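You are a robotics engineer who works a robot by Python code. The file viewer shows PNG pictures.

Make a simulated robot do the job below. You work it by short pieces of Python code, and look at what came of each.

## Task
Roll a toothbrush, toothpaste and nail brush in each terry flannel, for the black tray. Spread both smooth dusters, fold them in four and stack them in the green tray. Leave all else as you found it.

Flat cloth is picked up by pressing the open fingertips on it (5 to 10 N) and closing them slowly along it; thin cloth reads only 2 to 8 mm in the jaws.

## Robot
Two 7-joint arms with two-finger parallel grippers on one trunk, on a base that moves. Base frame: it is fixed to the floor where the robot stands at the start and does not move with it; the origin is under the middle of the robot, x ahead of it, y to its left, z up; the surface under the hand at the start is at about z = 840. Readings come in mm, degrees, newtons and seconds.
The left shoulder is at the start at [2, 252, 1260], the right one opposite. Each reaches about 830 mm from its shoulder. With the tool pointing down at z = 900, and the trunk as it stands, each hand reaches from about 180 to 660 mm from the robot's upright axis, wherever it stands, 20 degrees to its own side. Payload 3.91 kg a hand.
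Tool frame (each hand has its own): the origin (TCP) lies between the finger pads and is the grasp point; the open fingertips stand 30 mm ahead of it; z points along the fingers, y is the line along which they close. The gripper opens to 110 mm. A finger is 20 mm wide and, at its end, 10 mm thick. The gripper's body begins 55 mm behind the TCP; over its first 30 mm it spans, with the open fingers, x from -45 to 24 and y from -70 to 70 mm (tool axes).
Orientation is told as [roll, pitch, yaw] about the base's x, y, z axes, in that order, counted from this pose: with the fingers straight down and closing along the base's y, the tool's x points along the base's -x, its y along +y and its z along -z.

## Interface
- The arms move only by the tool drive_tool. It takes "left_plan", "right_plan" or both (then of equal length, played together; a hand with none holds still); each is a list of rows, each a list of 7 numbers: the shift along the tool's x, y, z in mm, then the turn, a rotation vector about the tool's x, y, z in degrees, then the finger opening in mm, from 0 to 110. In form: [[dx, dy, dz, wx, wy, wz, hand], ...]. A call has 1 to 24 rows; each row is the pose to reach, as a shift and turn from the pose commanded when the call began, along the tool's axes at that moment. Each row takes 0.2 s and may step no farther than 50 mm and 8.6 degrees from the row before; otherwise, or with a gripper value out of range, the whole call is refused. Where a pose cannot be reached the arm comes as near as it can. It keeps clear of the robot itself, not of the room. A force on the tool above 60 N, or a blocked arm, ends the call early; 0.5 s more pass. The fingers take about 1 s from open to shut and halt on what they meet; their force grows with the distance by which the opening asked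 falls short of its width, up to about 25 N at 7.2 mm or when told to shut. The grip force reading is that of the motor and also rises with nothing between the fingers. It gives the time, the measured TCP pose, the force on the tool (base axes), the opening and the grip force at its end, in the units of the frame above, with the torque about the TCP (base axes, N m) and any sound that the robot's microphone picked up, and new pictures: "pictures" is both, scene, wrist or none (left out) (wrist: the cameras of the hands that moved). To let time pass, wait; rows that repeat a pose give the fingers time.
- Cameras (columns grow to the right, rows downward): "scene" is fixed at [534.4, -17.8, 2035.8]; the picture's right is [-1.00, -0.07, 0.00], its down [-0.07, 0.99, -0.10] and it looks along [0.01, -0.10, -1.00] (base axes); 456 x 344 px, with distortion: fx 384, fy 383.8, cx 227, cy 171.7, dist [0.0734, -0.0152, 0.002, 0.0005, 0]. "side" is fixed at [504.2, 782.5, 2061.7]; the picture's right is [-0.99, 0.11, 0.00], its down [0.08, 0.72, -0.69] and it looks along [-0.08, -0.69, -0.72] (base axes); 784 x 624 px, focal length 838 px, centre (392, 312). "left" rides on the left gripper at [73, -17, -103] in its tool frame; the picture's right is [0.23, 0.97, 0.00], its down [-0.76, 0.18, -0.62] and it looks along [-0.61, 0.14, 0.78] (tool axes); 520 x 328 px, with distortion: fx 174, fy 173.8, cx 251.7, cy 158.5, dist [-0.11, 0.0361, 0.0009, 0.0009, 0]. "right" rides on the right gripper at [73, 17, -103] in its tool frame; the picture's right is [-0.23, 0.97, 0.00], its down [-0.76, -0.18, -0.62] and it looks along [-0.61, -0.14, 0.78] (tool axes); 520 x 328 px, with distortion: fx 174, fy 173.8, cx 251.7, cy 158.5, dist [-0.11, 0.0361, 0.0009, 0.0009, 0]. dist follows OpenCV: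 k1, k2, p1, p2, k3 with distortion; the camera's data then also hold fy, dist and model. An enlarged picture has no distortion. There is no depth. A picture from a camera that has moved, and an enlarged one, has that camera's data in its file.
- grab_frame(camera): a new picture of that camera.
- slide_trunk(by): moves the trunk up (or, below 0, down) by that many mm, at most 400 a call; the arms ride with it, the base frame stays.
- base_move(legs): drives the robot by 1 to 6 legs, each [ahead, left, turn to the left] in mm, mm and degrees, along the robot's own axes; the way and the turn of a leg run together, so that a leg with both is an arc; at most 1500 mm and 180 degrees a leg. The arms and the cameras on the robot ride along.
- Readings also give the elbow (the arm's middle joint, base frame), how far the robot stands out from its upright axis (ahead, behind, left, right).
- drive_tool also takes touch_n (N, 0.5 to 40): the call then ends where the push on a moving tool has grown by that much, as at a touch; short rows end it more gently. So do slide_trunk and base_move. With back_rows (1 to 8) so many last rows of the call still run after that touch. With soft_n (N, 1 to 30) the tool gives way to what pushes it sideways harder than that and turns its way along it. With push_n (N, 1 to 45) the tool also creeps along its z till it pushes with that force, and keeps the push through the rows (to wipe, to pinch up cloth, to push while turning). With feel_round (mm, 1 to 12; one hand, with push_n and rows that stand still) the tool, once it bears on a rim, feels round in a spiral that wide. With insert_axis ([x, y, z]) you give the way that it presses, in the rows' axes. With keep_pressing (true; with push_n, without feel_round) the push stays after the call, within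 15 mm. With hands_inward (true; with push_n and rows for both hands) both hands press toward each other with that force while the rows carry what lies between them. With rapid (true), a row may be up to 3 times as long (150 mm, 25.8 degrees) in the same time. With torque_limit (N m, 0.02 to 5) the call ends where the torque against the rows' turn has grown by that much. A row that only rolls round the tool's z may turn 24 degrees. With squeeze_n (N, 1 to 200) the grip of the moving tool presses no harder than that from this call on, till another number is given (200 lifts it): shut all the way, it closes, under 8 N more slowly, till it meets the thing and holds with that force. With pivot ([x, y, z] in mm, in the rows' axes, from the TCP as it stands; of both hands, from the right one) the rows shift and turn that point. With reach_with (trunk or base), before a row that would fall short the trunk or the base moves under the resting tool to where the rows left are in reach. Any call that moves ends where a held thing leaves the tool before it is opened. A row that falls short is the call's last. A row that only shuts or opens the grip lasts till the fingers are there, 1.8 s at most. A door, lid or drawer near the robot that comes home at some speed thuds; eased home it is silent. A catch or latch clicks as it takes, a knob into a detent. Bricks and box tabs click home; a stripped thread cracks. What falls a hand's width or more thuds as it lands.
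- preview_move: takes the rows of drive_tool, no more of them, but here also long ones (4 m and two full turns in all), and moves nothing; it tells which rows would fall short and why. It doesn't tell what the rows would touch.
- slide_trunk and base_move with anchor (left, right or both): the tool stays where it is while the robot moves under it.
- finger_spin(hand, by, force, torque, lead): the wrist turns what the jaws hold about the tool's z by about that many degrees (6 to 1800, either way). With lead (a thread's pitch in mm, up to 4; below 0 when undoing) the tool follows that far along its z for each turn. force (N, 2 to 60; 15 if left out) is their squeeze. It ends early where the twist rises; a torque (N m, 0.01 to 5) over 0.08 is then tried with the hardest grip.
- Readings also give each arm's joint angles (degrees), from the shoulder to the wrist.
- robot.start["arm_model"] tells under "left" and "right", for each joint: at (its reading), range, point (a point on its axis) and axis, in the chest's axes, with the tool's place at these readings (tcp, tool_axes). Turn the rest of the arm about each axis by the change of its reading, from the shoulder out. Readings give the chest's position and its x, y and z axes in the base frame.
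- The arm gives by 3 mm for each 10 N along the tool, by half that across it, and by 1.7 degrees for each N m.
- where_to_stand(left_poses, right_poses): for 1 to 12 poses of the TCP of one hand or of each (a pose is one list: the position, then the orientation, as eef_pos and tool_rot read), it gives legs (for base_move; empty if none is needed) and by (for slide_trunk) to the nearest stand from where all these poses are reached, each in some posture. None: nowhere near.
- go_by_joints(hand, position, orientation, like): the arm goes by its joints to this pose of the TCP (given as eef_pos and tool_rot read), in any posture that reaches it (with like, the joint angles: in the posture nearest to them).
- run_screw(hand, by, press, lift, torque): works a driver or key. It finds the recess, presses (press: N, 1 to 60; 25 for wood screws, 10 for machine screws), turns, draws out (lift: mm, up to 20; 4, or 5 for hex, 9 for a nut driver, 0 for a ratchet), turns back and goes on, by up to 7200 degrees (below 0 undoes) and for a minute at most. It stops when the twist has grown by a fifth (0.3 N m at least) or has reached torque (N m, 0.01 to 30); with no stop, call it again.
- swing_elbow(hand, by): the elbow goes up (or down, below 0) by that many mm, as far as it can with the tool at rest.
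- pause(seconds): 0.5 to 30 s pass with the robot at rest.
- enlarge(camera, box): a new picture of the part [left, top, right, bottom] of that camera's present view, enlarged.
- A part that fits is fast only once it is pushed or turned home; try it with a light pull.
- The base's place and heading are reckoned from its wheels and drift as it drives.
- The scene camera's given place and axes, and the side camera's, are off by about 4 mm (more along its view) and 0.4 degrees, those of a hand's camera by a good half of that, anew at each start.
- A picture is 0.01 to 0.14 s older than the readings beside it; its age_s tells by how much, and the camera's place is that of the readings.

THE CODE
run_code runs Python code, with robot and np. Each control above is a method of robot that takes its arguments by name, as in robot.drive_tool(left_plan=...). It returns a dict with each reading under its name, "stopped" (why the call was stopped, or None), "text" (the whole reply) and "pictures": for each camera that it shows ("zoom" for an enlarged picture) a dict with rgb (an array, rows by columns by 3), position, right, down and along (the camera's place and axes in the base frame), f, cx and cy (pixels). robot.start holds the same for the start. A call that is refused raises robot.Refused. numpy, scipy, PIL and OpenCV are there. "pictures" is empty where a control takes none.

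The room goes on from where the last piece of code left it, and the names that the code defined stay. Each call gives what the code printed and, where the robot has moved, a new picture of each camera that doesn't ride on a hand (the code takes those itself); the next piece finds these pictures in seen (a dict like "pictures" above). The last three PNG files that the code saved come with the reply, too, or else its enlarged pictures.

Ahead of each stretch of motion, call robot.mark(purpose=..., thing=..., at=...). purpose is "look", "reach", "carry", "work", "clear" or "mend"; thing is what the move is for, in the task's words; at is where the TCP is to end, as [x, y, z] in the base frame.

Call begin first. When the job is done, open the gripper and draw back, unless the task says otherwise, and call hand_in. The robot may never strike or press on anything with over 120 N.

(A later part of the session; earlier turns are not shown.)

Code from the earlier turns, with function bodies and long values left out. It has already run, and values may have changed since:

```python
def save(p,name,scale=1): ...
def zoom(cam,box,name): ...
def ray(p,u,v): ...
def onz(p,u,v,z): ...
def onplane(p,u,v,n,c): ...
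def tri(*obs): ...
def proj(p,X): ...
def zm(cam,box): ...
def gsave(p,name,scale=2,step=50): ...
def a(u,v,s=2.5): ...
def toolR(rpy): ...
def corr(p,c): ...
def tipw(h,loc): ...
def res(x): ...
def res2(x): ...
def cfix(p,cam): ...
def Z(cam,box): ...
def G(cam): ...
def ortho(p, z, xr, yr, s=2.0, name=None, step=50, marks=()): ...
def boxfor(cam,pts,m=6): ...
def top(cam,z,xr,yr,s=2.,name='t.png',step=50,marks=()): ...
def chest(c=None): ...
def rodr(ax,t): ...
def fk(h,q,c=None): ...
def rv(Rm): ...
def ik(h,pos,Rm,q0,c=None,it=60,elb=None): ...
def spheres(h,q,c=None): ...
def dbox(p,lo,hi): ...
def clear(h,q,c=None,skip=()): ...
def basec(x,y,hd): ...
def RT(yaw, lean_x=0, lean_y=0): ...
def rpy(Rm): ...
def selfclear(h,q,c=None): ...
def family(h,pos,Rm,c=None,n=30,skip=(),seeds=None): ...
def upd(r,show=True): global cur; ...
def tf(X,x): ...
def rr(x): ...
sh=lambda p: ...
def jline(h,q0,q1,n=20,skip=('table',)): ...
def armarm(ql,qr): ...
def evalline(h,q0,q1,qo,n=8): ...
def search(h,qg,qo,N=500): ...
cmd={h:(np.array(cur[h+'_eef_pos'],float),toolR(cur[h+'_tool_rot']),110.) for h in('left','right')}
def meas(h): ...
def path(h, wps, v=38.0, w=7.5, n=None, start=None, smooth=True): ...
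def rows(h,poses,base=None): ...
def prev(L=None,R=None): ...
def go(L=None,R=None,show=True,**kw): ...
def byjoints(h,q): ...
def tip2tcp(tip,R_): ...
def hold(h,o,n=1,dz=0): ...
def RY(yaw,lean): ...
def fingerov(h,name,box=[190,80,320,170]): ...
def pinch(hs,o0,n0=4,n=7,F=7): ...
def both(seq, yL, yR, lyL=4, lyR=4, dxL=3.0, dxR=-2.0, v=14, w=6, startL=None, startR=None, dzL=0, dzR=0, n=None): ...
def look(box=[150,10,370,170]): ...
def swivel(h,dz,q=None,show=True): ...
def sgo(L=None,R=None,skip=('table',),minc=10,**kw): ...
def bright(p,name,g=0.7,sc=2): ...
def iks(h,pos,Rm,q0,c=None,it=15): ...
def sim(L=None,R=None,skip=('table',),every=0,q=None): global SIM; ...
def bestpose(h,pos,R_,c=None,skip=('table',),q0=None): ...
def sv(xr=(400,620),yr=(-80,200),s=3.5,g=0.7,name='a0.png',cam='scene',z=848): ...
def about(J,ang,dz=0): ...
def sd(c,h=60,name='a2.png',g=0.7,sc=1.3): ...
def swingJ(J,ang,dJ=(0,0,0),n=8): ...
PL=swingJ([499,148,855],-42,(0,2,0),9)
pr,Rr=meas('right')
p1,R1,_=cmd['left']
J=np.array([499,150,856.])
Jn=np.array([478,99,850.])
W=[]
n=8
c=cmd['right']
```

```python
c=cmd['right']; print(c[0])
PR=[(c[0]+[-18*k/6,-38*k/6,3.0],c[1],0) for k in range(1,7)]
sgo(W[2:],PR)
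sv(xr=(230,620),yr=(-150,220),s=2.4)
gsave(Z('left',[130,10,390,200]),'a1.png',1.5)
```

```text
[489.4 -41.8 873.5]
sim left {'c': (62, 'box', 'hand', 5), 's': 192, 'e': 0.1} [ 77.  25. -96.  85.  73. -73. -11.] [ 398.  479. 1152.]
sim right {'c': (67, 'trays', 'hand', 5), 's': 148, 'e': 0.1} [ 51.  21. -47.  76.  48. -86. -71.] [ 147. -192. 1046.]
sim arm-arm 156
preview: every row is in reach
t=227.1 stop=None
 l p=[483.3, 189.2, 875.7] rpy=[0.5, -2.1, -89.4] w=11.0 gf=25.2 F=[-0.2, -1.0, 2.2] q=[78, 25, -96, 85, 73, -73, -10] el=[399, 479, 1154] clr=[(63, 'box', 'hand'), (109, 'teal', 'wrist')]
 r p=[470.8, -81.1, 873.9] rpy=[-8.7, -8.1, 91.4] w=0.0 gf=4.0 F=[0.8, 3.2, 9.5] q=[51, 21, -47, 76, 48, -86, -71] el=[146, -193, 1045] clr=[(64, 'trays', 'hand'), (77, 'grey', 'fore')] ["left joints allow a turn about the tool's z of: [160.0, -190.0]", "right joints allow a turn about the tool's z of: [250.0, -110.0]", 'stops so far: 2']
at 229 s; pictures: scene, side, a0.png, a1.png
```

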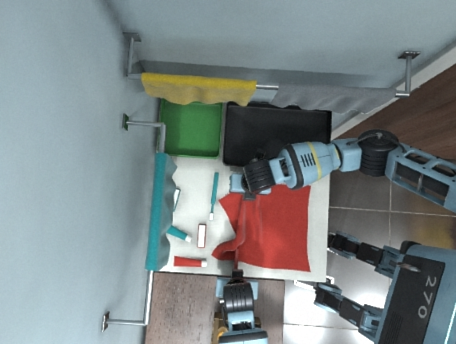

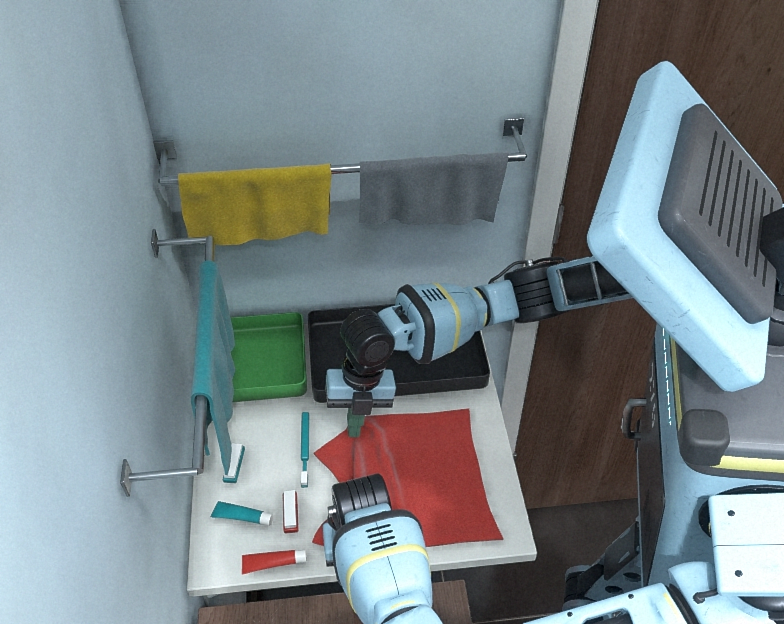

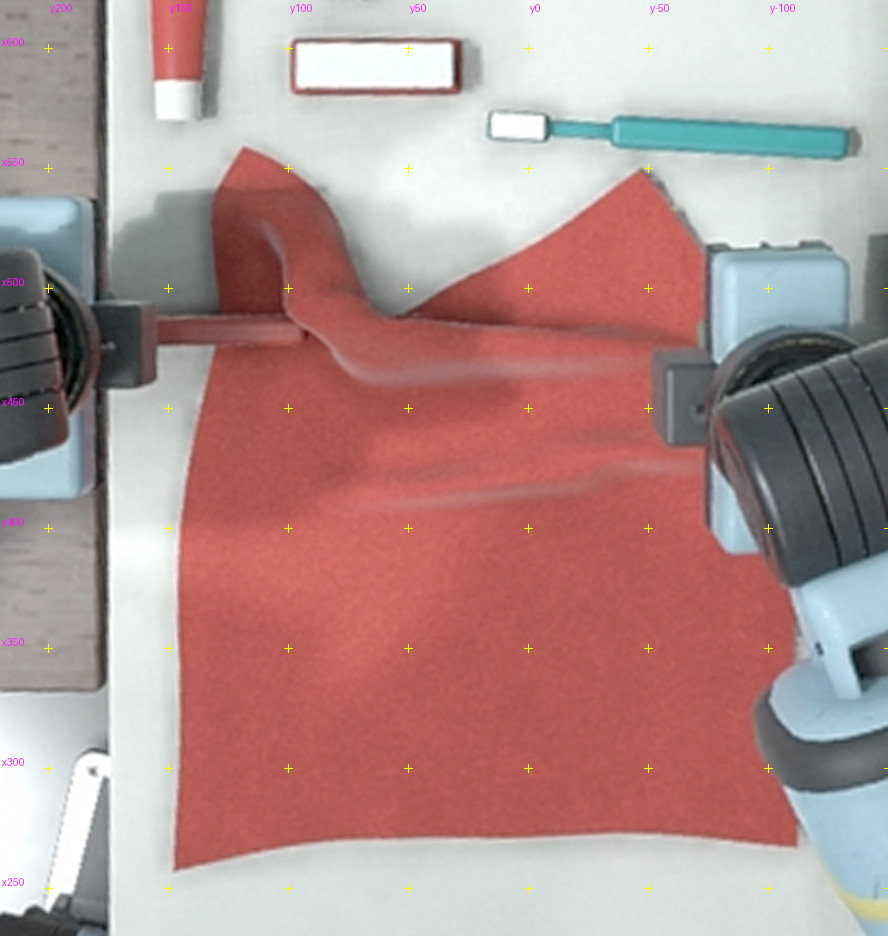

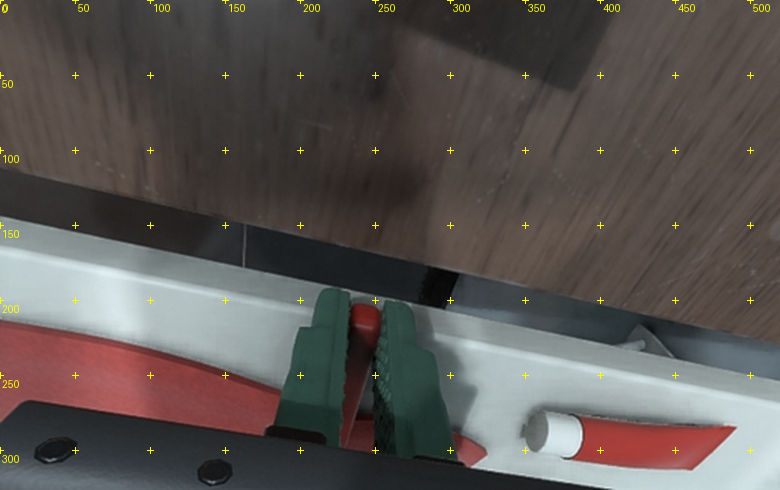

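```python
RLf=RT(-90,0,2); RRf=RT(90,-16,-8)
cmd['right']=meas('right')+(0.,)
pL=cmd['left'][0]
tl=tip2tcp([483.5,119,845.3],RLf); tr=tip2tcp([352,52,851],RRf)
WL=[(pL+[0,0,0.5],cmd['left'][1],26),(pL+[0,-10,3],RLf,26),(tl+[0,8,2.5],RLf,26),(tl,RLf,26)]
WR=[(cmd['right'][0]+[-6,4,24],cmd['right'][1],0),(tr+[-3,-10,22],RRf,0),(tr,RRf,0)]
PL=path('left',WL[:1],n=2)+path('left',WL[1:],n=8,start=WL[0]); PR=path('right',WR,n=10)
robot.mark(purpose='mend',thing='red toothbrush',at=tl.round(0).tolist())
sgo(PL,PR)
sv(xr=(230,620),yr=(-150,220),s=2.4)
gsave(Z('left',[130,10,390,200]),'a1.png',2)
gsave(Z('right',[100,40,360,230]),'a2.png',2)
```

```text
sim left {'c': (62, 'box', 'hand', 0), 's': 164, 'e': 0.2} [ 78.  13. -95.  73.  75. -74. -12.] [ 396.  410. 1149.]
sim right {'c': (69, 'grey', 'fore', 0), 's': 128, 'e': 0} [ 35.  23. -55. 113.  32. -91. -46.] [  72. -183.  990.]
sim arm-arm 52
preview: every row is in reach
t=232.1 stop=None
 l p=[483.9, 120.7, 874.7] rpy=[0.0, -1.6, -89.7] w=26.0 gf=0.0 F=[0.0, -0.4, 0.3] q=[77, 13, -94, 73, 74, -74, -12] el=[395, 410, 1147] clr=[(93, 'teal', 'wrist'), (104, 'box', 'hand')]
 r p=[342.5, 45.7, 875.6] rpy=[-15.8, -7.6, 91.9] w=0.0 gf=3.9 F=[0.2, -0.6, 2.9] q=[35, 24, -55, 113, 32, -90, -45] el=[71, -185, 990] clr=[(95, 'frame', 'up'), (98, 'trays', 'fore')] ["left joints allow a turn about the tool's z of: [160.0, -190.0]", "right joints allow a turn about the tool's z of: [120.0, -190.0]", 'stops so far: 2']
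at 232 s; pictures: scene, side, a0.png, a1.png, a2.png
```

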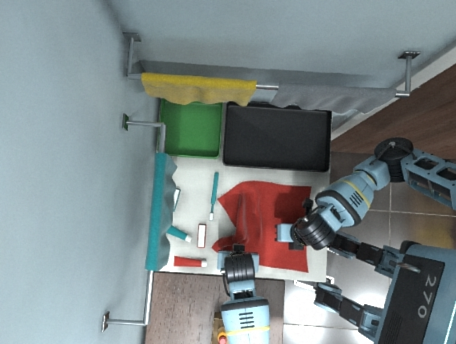

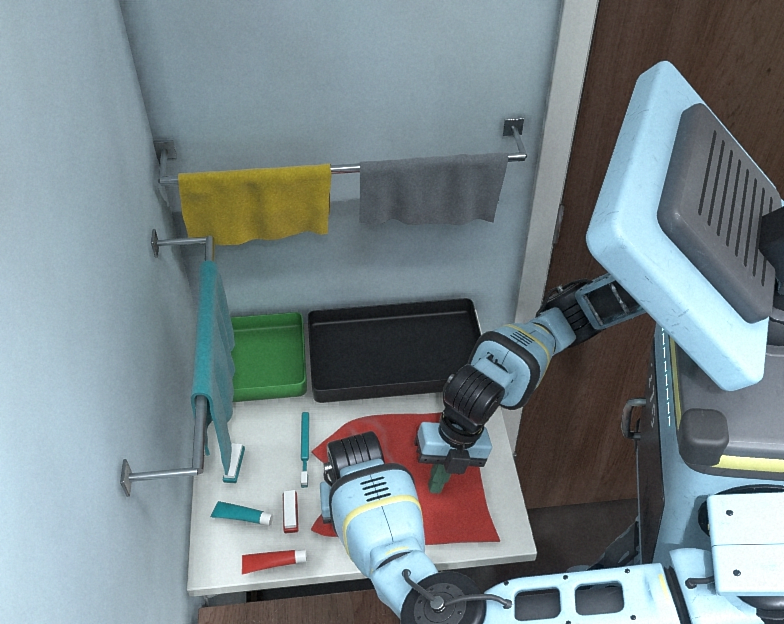

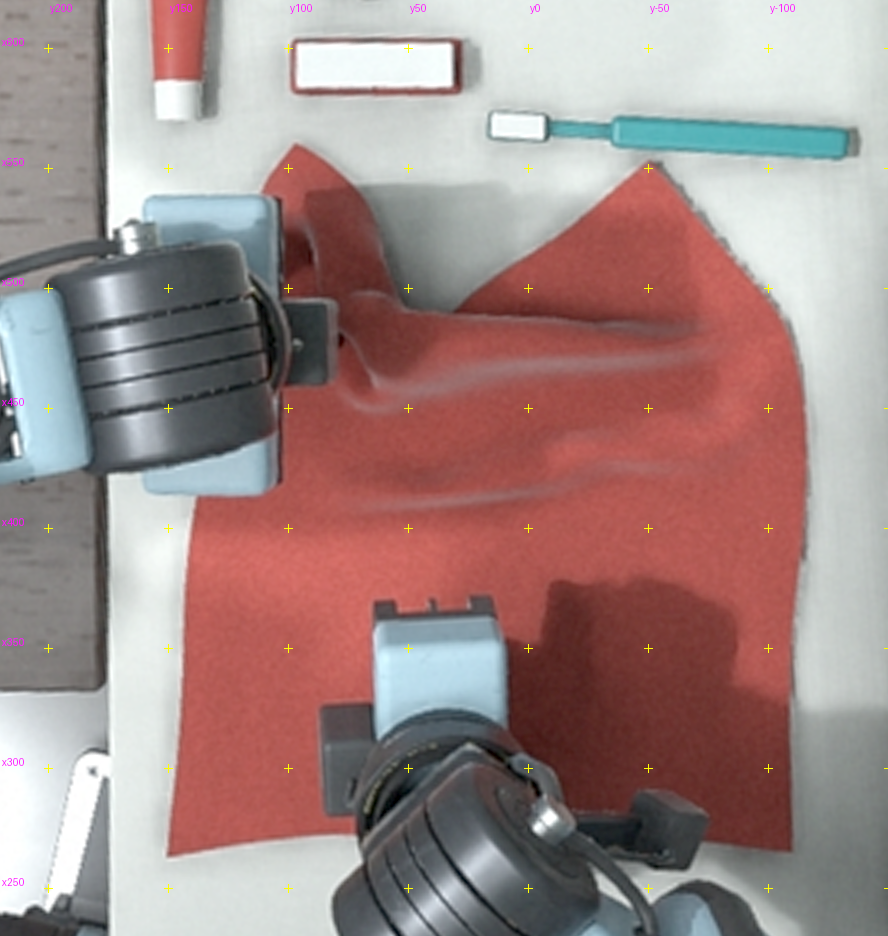

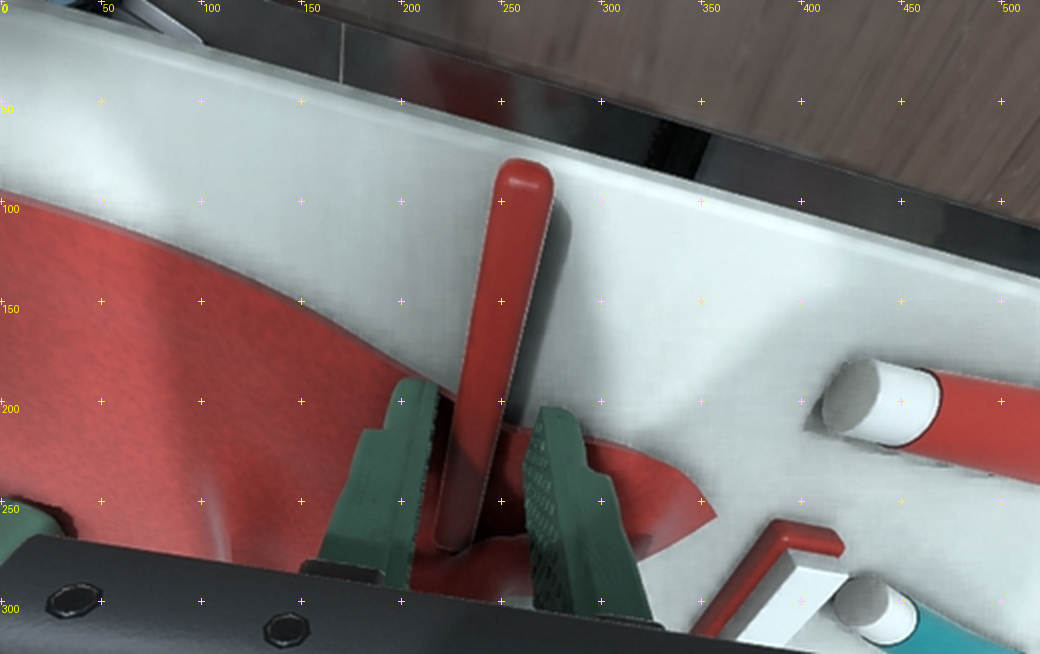

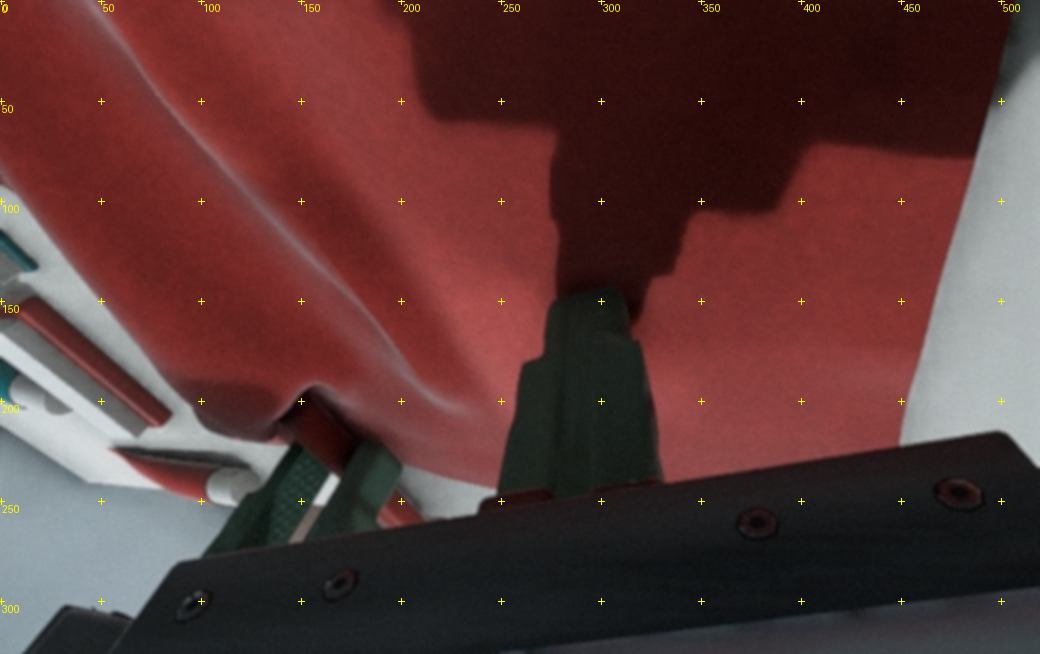

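```python
pl=Z('left',[130,10,390,200])
for uv in [(524,175),(480,400),(456,545)]:
    print(uv,[onz(pl,*a(*uv,2),z).round(1) for z in (850,854,858)])
bright(Z('left',[200,120,310,190]),'a1.png',0.6,2)
```

```text
(524, 175) [array([478.1, 180.1, 850. ]), array([477.8, 180.6, 854. ]), array([477.5, 181.1, 858. ])]
(480, 400) [array([480.3, 130.1, 850. ]), array([479.9, 132.2, 854. ]), array([479.5, 134.3, 858. ])]
(456, 545) [array([483.9,  79. , 850. ]), array([483.4,  82.8, 854. ]), array([482.9,  86.5, 858. ])]
at 232 s; pictures: a1.png
```

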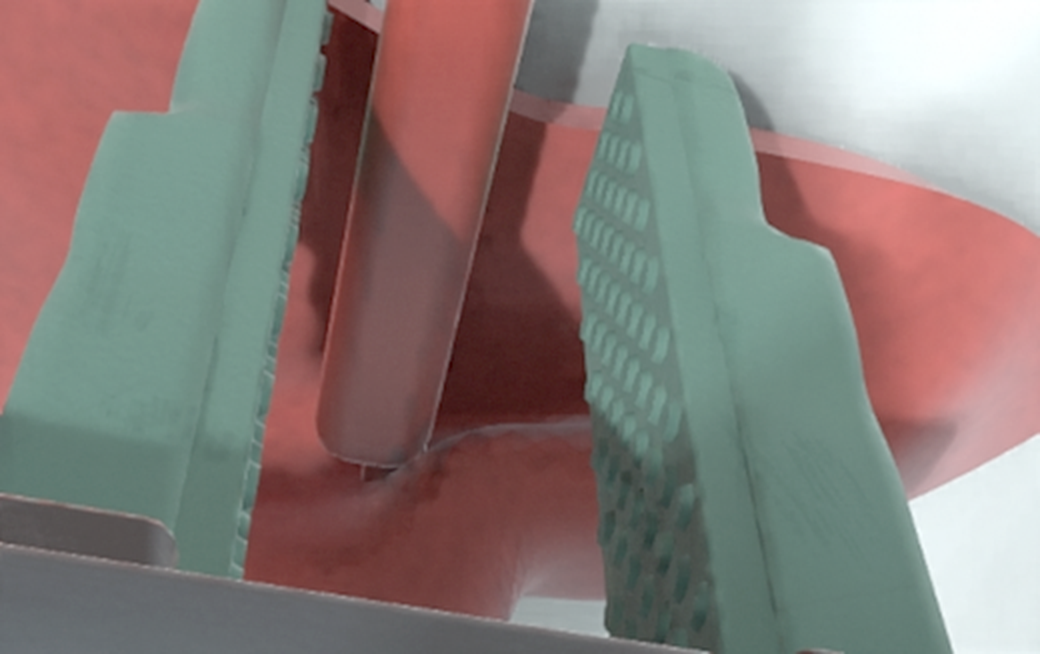

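```python
tl=tip2tcp([482.5,103,845.6],RLf)
robot.mark(purpose='mend',thing='red toothbrush',at=tl.round(0).tolist())
go(R=hold('right',0,4),push_n=28,keep_pressing=True,show=False)
go(L=path('left',[(tl,RLf,26)],n=2)+[(tl,RLf,0)],squeeze_n=25)
robot.mark(purpose='mend',thing='red toothbrush',at=(tl+[30,0,8]).round(0).tolist())
go(L=path('left',[(tl+[30,0,7],RLf,0)],v=6))
sv(xr=(330,640),yr=(-60,220),s=3)
gsave(Z('left',[130,10,390,200]),'a1.png',2)
bright(Z('right',[120,120,250,210]),'a2.png',0.6,2)
```

```text
t=235.4 stop=None
 l p=[482.7, 104.3, 876.0] rpy=[0.0, -1.6, -89.6] w=11.0 gf=24.6 F=[-0.2, -0.3, 0.2] q=[77, 10, -94, 69, 74, -75, -12] el=[392, 393, 1145] clr=[(94, 'teal', 'wrist'), (118, 'box', 'hand')]
 r p=[344.4, 47.0, 874.5] rpy=[-16.0, -7.5, 92.0] w=0.0 gf=4.2 F=[-6.3, -2.2, 27.3] q=[35, 23, -55, 112, 32, -90, -46] el=[73, -184, 990] clr=[(96, 'frame', 'up'), (98, 'trays', 'fore')] ["left joints allow a turn about the tool's z of: [160.0, -190.0]", 'stops so far: 2']
t=237.2 stop=None
 l p=[512.3, 104.7, 883.1] rpy=[0.1, -1.7, -89.7] w=11.0 gf=25.3 F=[-0.6, -0.5, 0.0] q=[78, 9, -94, 62, 77, -74, -18] el=[393, 382, 1153] clr=[(65, 'teal', 'wrist'), (121, 'box', 'hand')]
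 r p=[344.4, 47.1, 874.5] rpy=[-16.1, -7.5, 92.0] w=0.0 gf=4.0 F=[-5.3, -2.2, 26.5] q=[35, 23, -55, 112, 32, -90, -46] el=[73, -184, 990] clr=[(96, 'frame', 'up'), (98, 'trays', 'fore')] ["left joints allow a turn about the tool's z of: [150.0, -190.0]", 'stops so far: 2']
at 237 s; pictures: scene, side, a0.png, a1.png, a2.png
```

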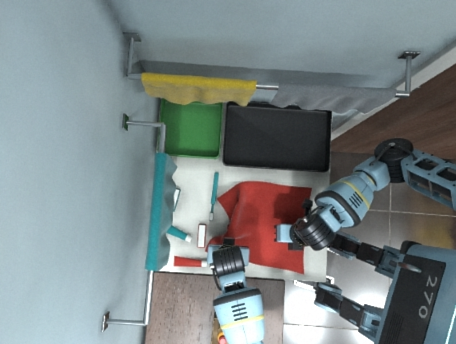

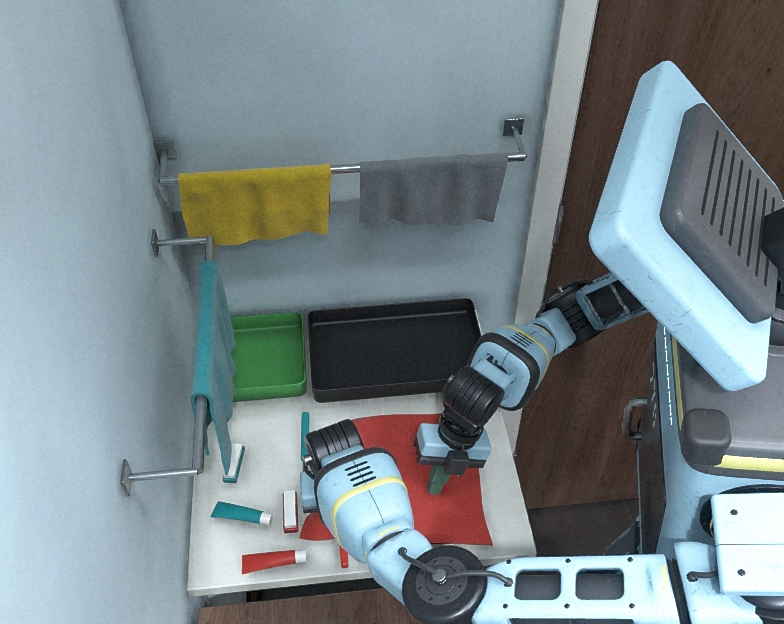

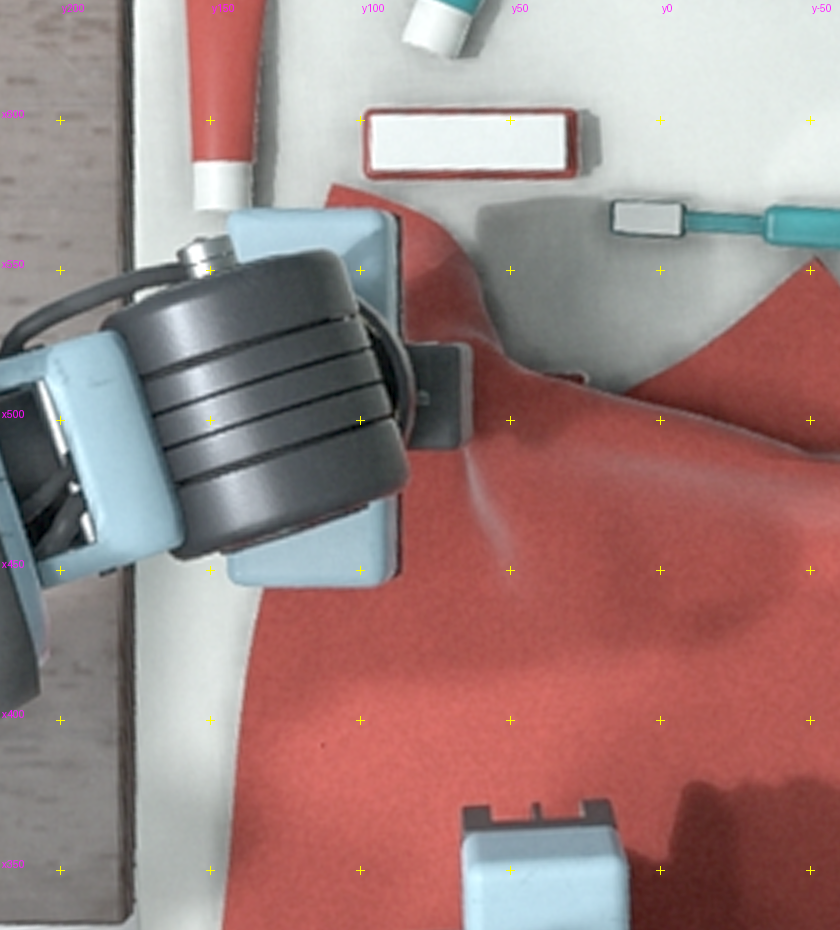

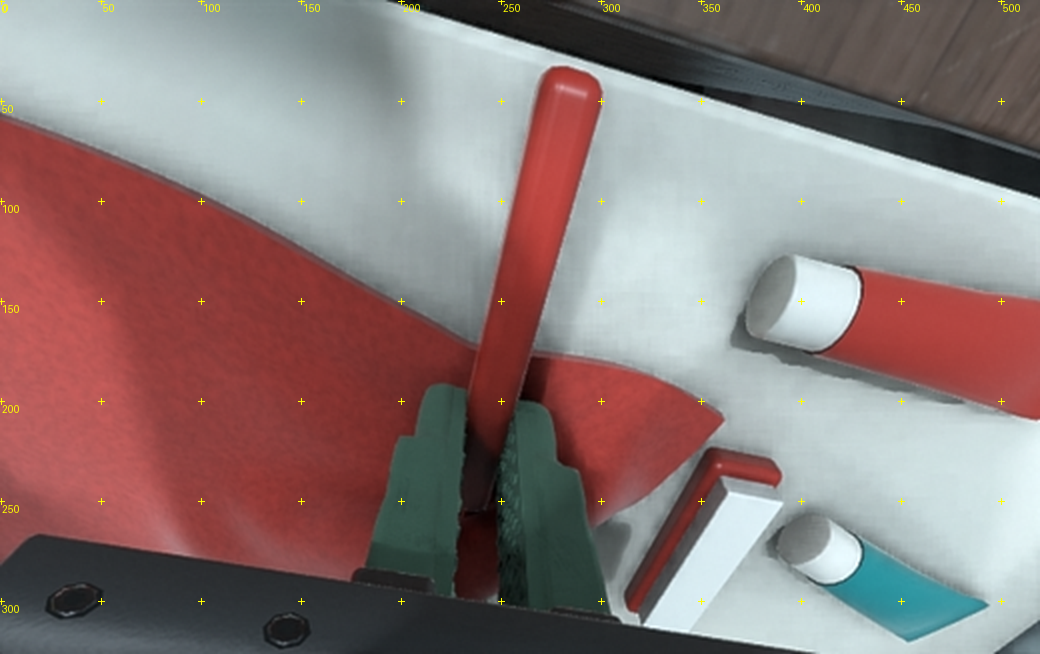

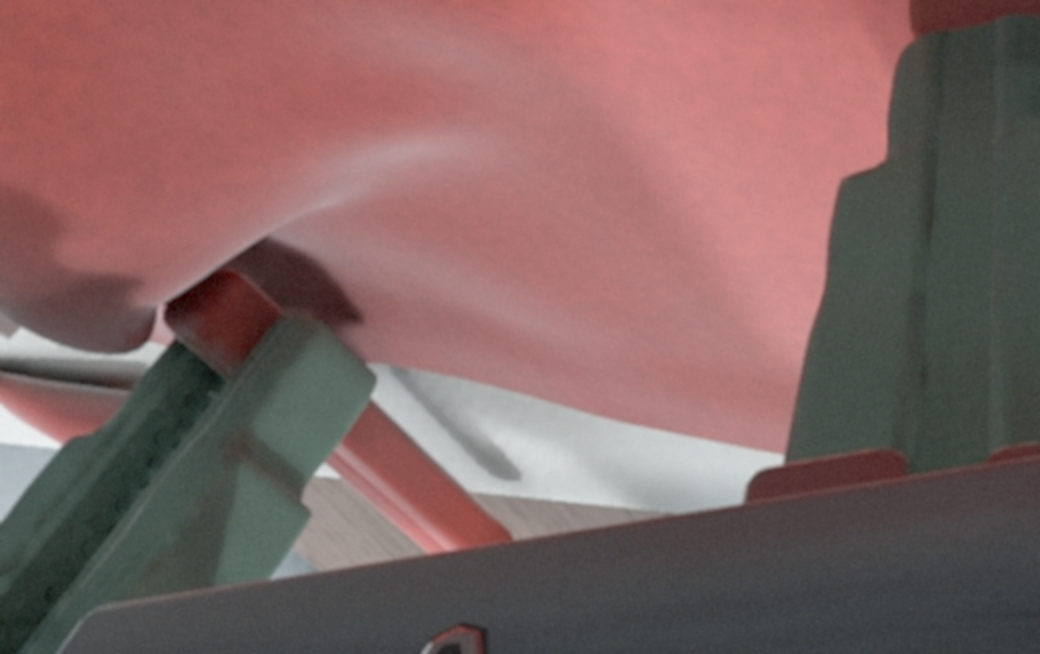

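```python
RLg=RT(-90,-7,2)
t2=tip2tcp([536,103,868],RLg)
robot.mark(purpose='mend',thing='red toothbrush',at=t2.round(0).tolist())
sgo(L=path('left',[(t2,RLg,0)],v=5))
sv(xr=(330,640),yr=(-60,220),s=3)
gsave(Z('left',[130,10,390,200]),'a1.png',1.5)
bright(Z('right',[120,120,250,210]),'a2.png',0.6,2)
```

```text
sim left {'c': (65, 'teal', 'wrist', 0), 's': 155, 'e': 0.1} [ 80.   9. -95.  65.  72. -72. -15.] [ 396.  387. 1165.]
sim arm-arm 71
preview: every row is in reach
t=238.7 stop=None
 l p=[532.0, 104.2, 897.7] rpy=[6.8, -1.6, -90.2] w=11.0 gf=24.6 F=[-2.7, -0.8, -0.5] q=[80, 9, -95, 64, 72, -73, -15] el=[397, 385, 1164] clr=[(67, 'teal', 'wrist'), (127, 'brail', 'wrist')]
 r p=[345.3, 47.2, 874.5] rpy=[-16.3, -7.6, 92.0] w=0.0 gf=4.2 F=[-3.1, -2.1, 25.6] q=[35, 23, -55, 112, 32, -90, -46] el=[73, -184, 990] clr=[(97, 'frame', 'up'), (98, 'trays', 'fore')] ["left joints allow a turn about the tool's z of: [160.0, -220.0]", 'stops so far: 2']
at 239 s; pictures: scene, side, a0.png, a1.png, a2.png
```

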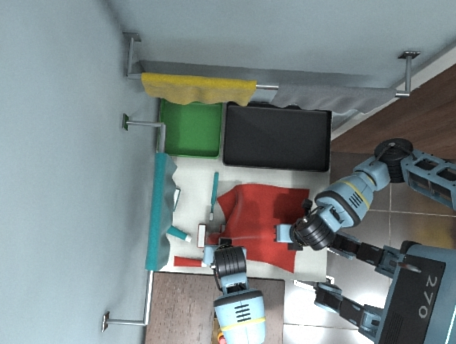

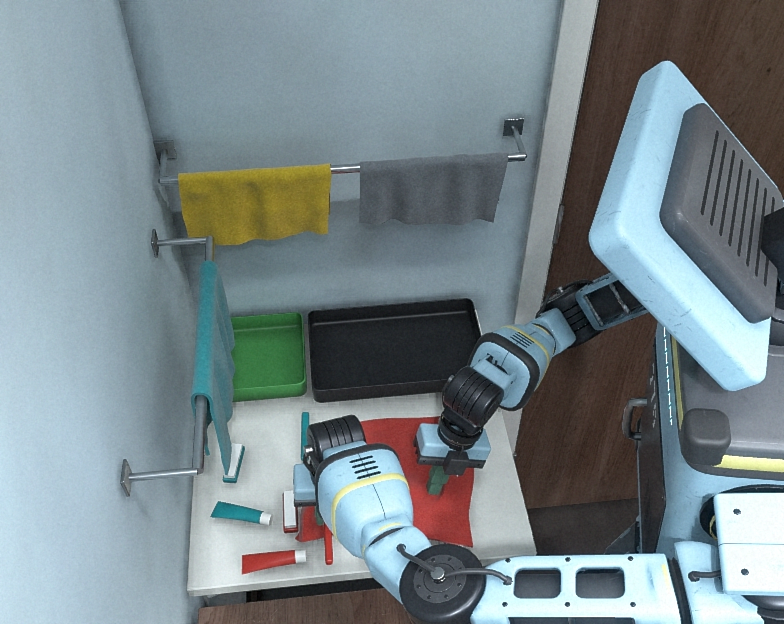

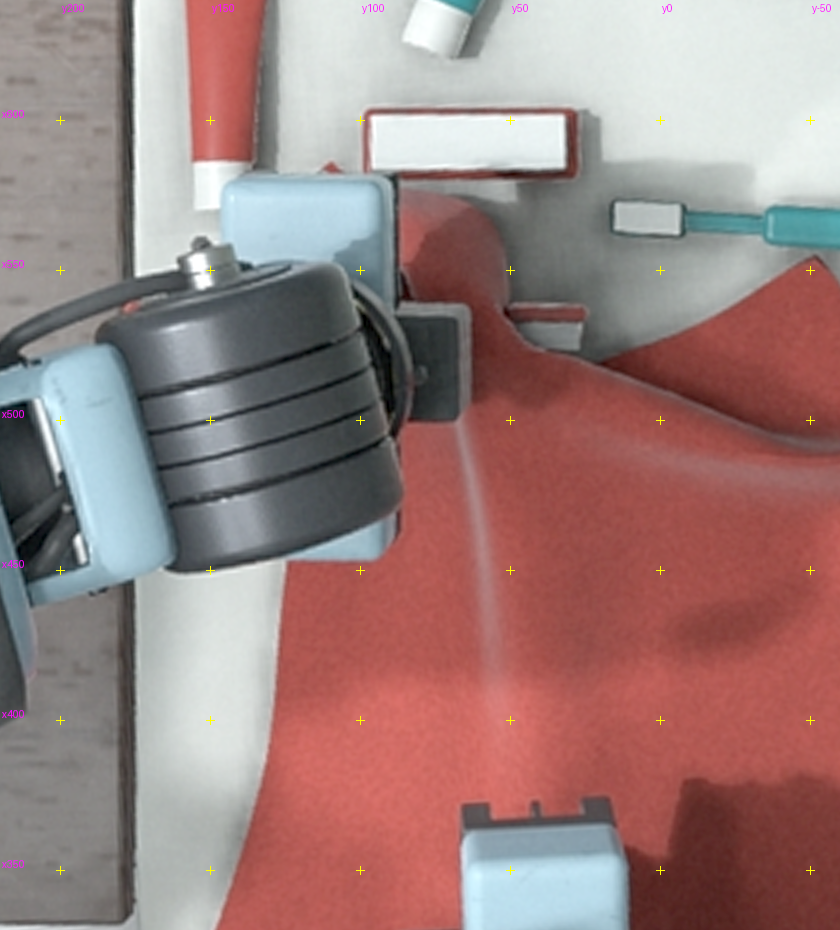

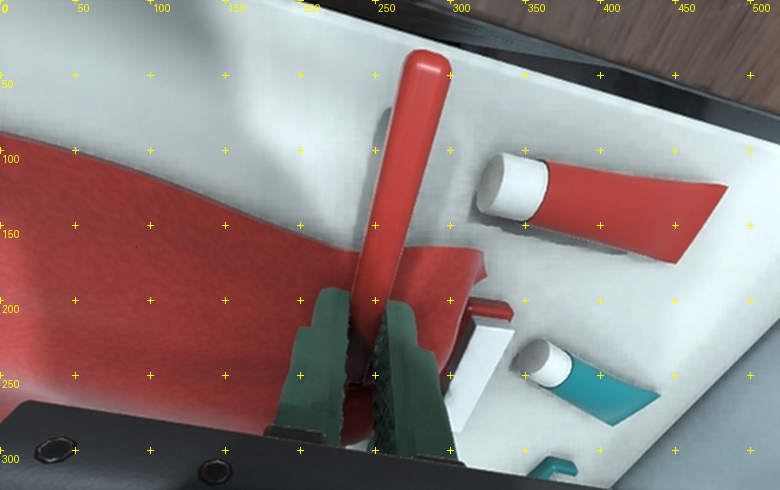

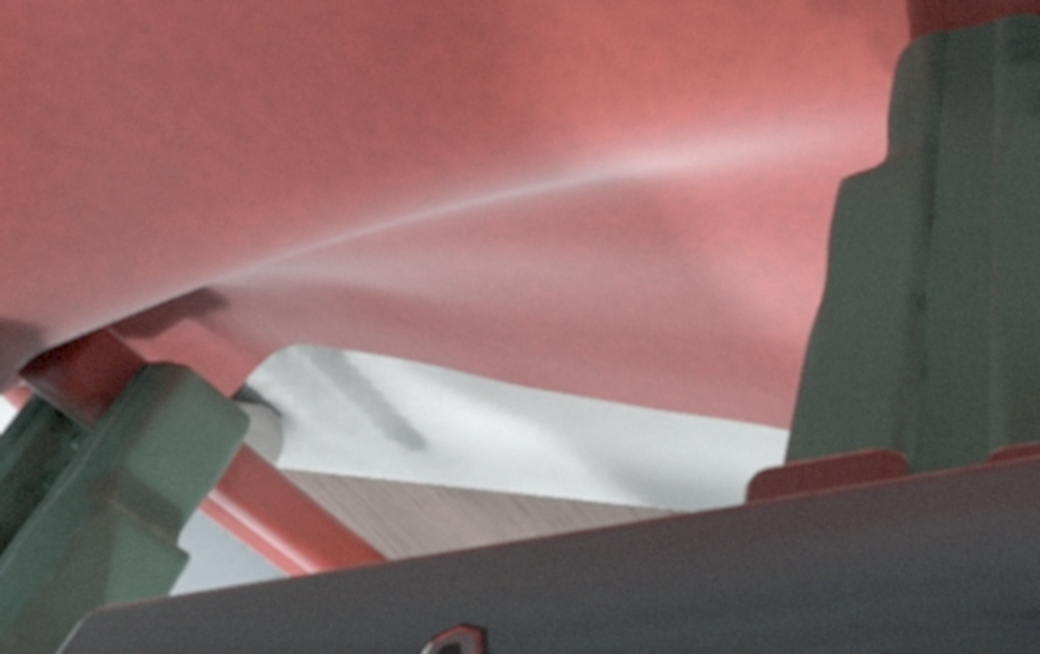

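```python
RLg=RT(-90,-10,2)
t2=tip2tcp([555,105,875],RLg)
robot.mark(purpose='mend',thing='red toothbrush',at=t2.round(0).tolist())
sgo(L=path('left',[(t2,RLg,0)],v=4))
sv(xr=(330,640),yr=(-60,220),s=3)
sd([550,80,870],60,'a1.png')
bright(Z('right',[120,120,250,210]),'a2.png',0.6,2)
```

```text
sim left {'c': (60, 'teal', 'wrist', 4), 's': 157, 'e': 0} [ 81.   9. -95.  64.  70. -72. -16.] [ 397.  386. 1169.]
sim arm-arm 82
preview: every row is in reach
t=240.2 stop=None
 l p=[545.8, 105.5, 904.4] rpy=[9.6, -1.7, -90.5] w=11.0 gf=25.1 F=[-8.5, -1.8, -2.1] q=[81, 9, -95, 64, 70, -72, -15] el=[398, 386, 1168] clr=[(63, 'teal', 'wrist'), (121, 'brail', 'wrist')]
 r p=[348.7, 48.8, 874.3] rpy=[-17.0, -7.7, 92.1] w=0.0 gf=4.7 F=[2.5, -1.2, 27.9] q=[35, 23, -55, 111, 31, -89, -46] el=[74, -182, 990] clr=[(97, 'trays', 'fore'), (98, 'frame', 'up')] ["left joints allow a turn about the tool's z of: [160.0, -220.0]", 'stops so far: 2']
at 240 s; pictures: scene, side, a0.png, a1.png, a2.png
```

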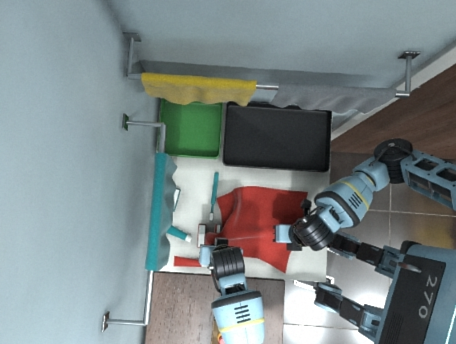

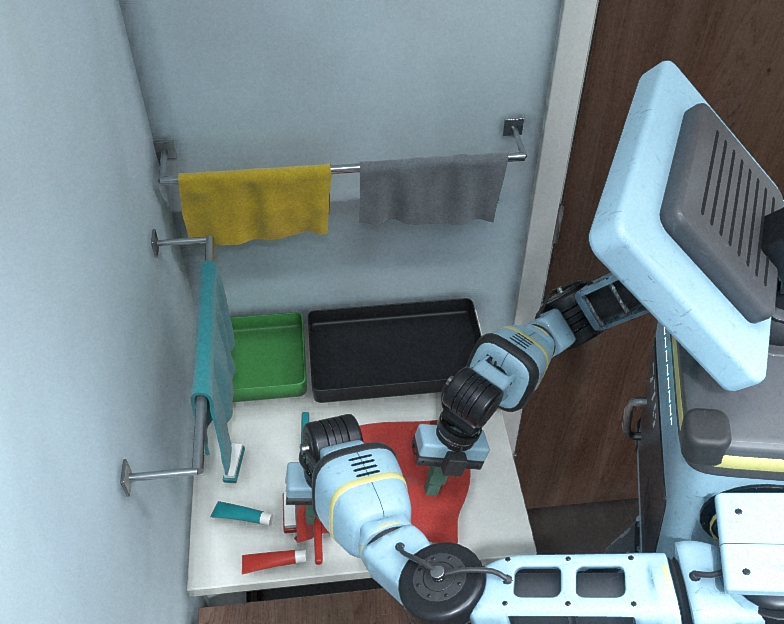

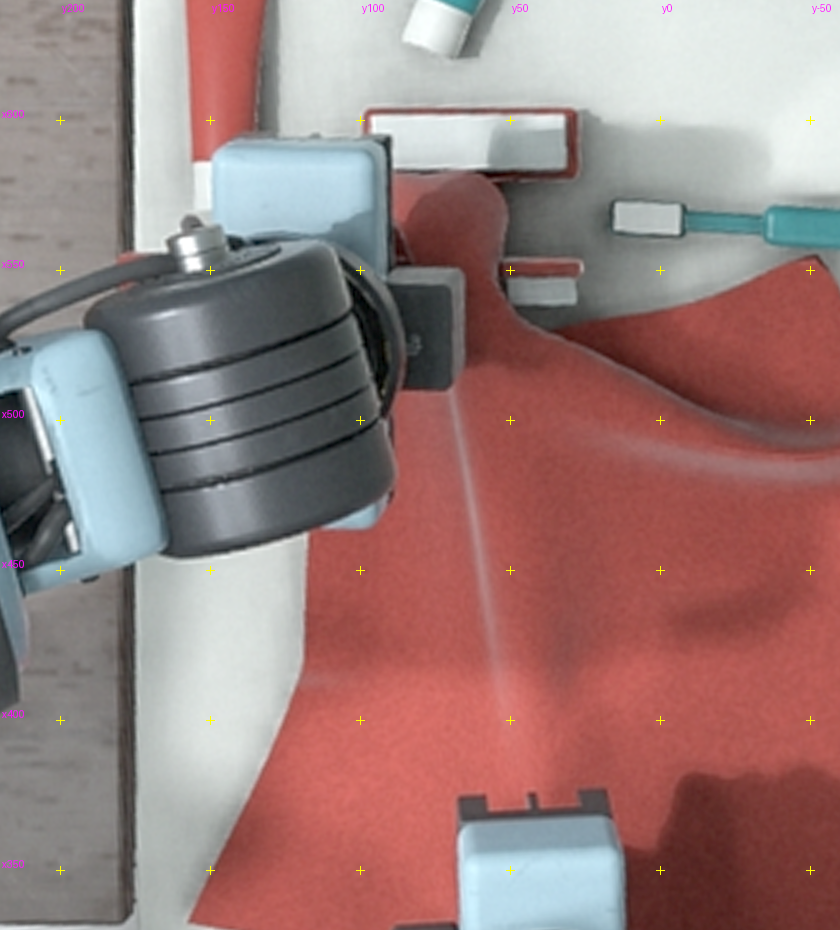

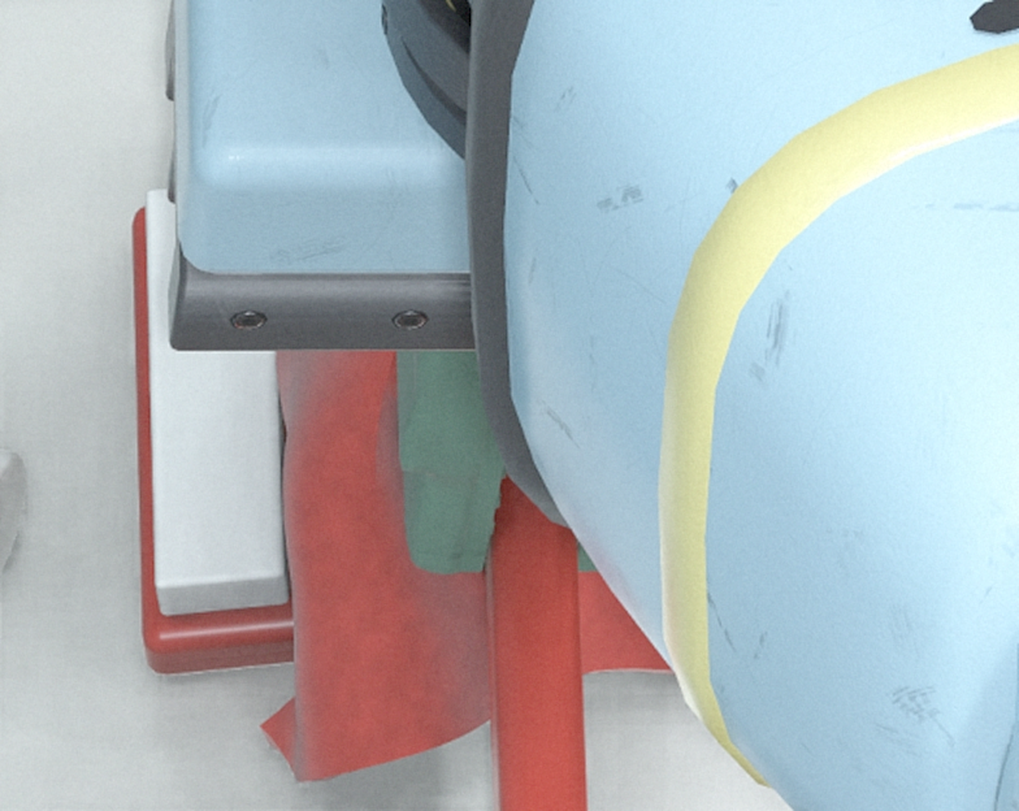

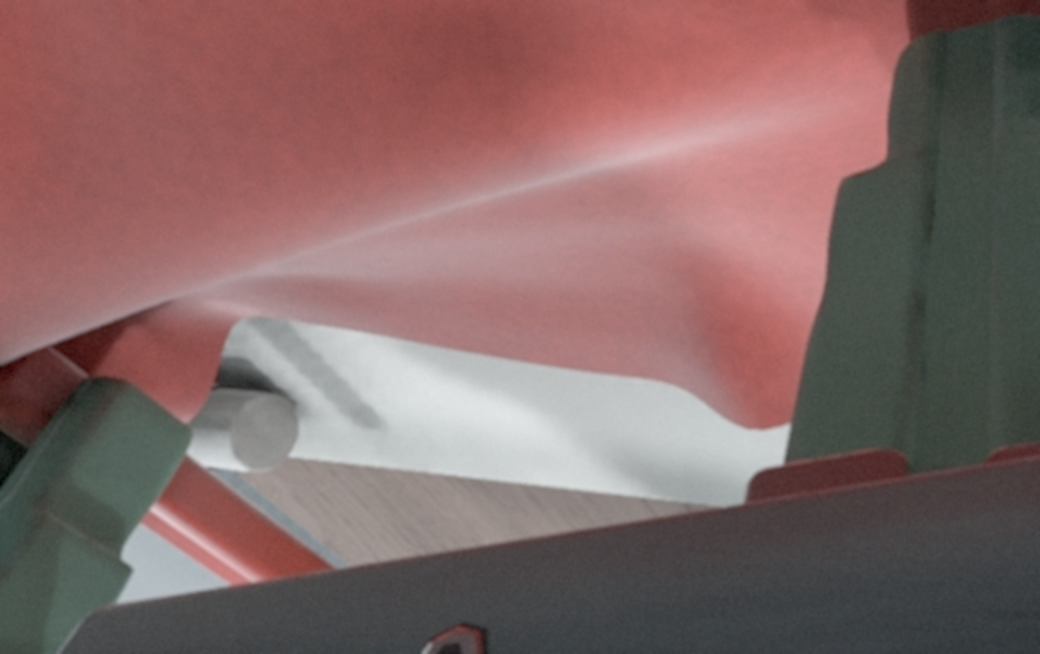

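```python
RLg=RT(-90,-22,2)
t2=tip2tcp([575,107,880],RLg)
robot.mark(purpose='mend',thing='red toothbrush',at=t2.round(0).tolist())
sgo(L=path('left',[(t2,RLg,0)],v=4,w=2.2))
sv(xr=(330,640),yr=(-60,220),s=3)
sd([570,80,875],60,'a1.png')
bright(Z('right',[110,120,240,210]),'a2.png',0.6,2)
```

```text
sim left {'c': (64, 'teal', 'wrist', 0), 's': 159, 'e': 0.2} [ 82.  11. -99.  70.  58. -68.  -6.] [ 400.  395. 1173.]
sim arm-arm 85
preview: every row is in reach
t=241.8 stop=None
 l p=[555.0, 105.2, 906.2] rpy=[20.7, -1.6, -91.8] w=11.0 gf=25.1 F=[-18.4, -2.9, -4.1] q=[82, 11, -99, 71, 59, -69, -7] el=[401, 394, 1171] clr=[(73, 'teal', 'hand'), (126, 'box', 'hand')]
 r p=[353.3, 49.2, 874.2] rpy=[-18.1, -7.9, 92.2] w=0.0 gf=4.4 F=[12.2, 1.9, 30.3] q=[35, 23, -55, 111, 31, -88, -46] el=[74, -182, 990] clr=[(97, 'trays', 'fore'), (98, 'frame', 'up')] ["left joints allow a turn about the tool's z of: [170.0, -220.0]", 'stops so far: 2']
at 242 s; pictures: scene, side, a0.png, a1.png, a2.png
```

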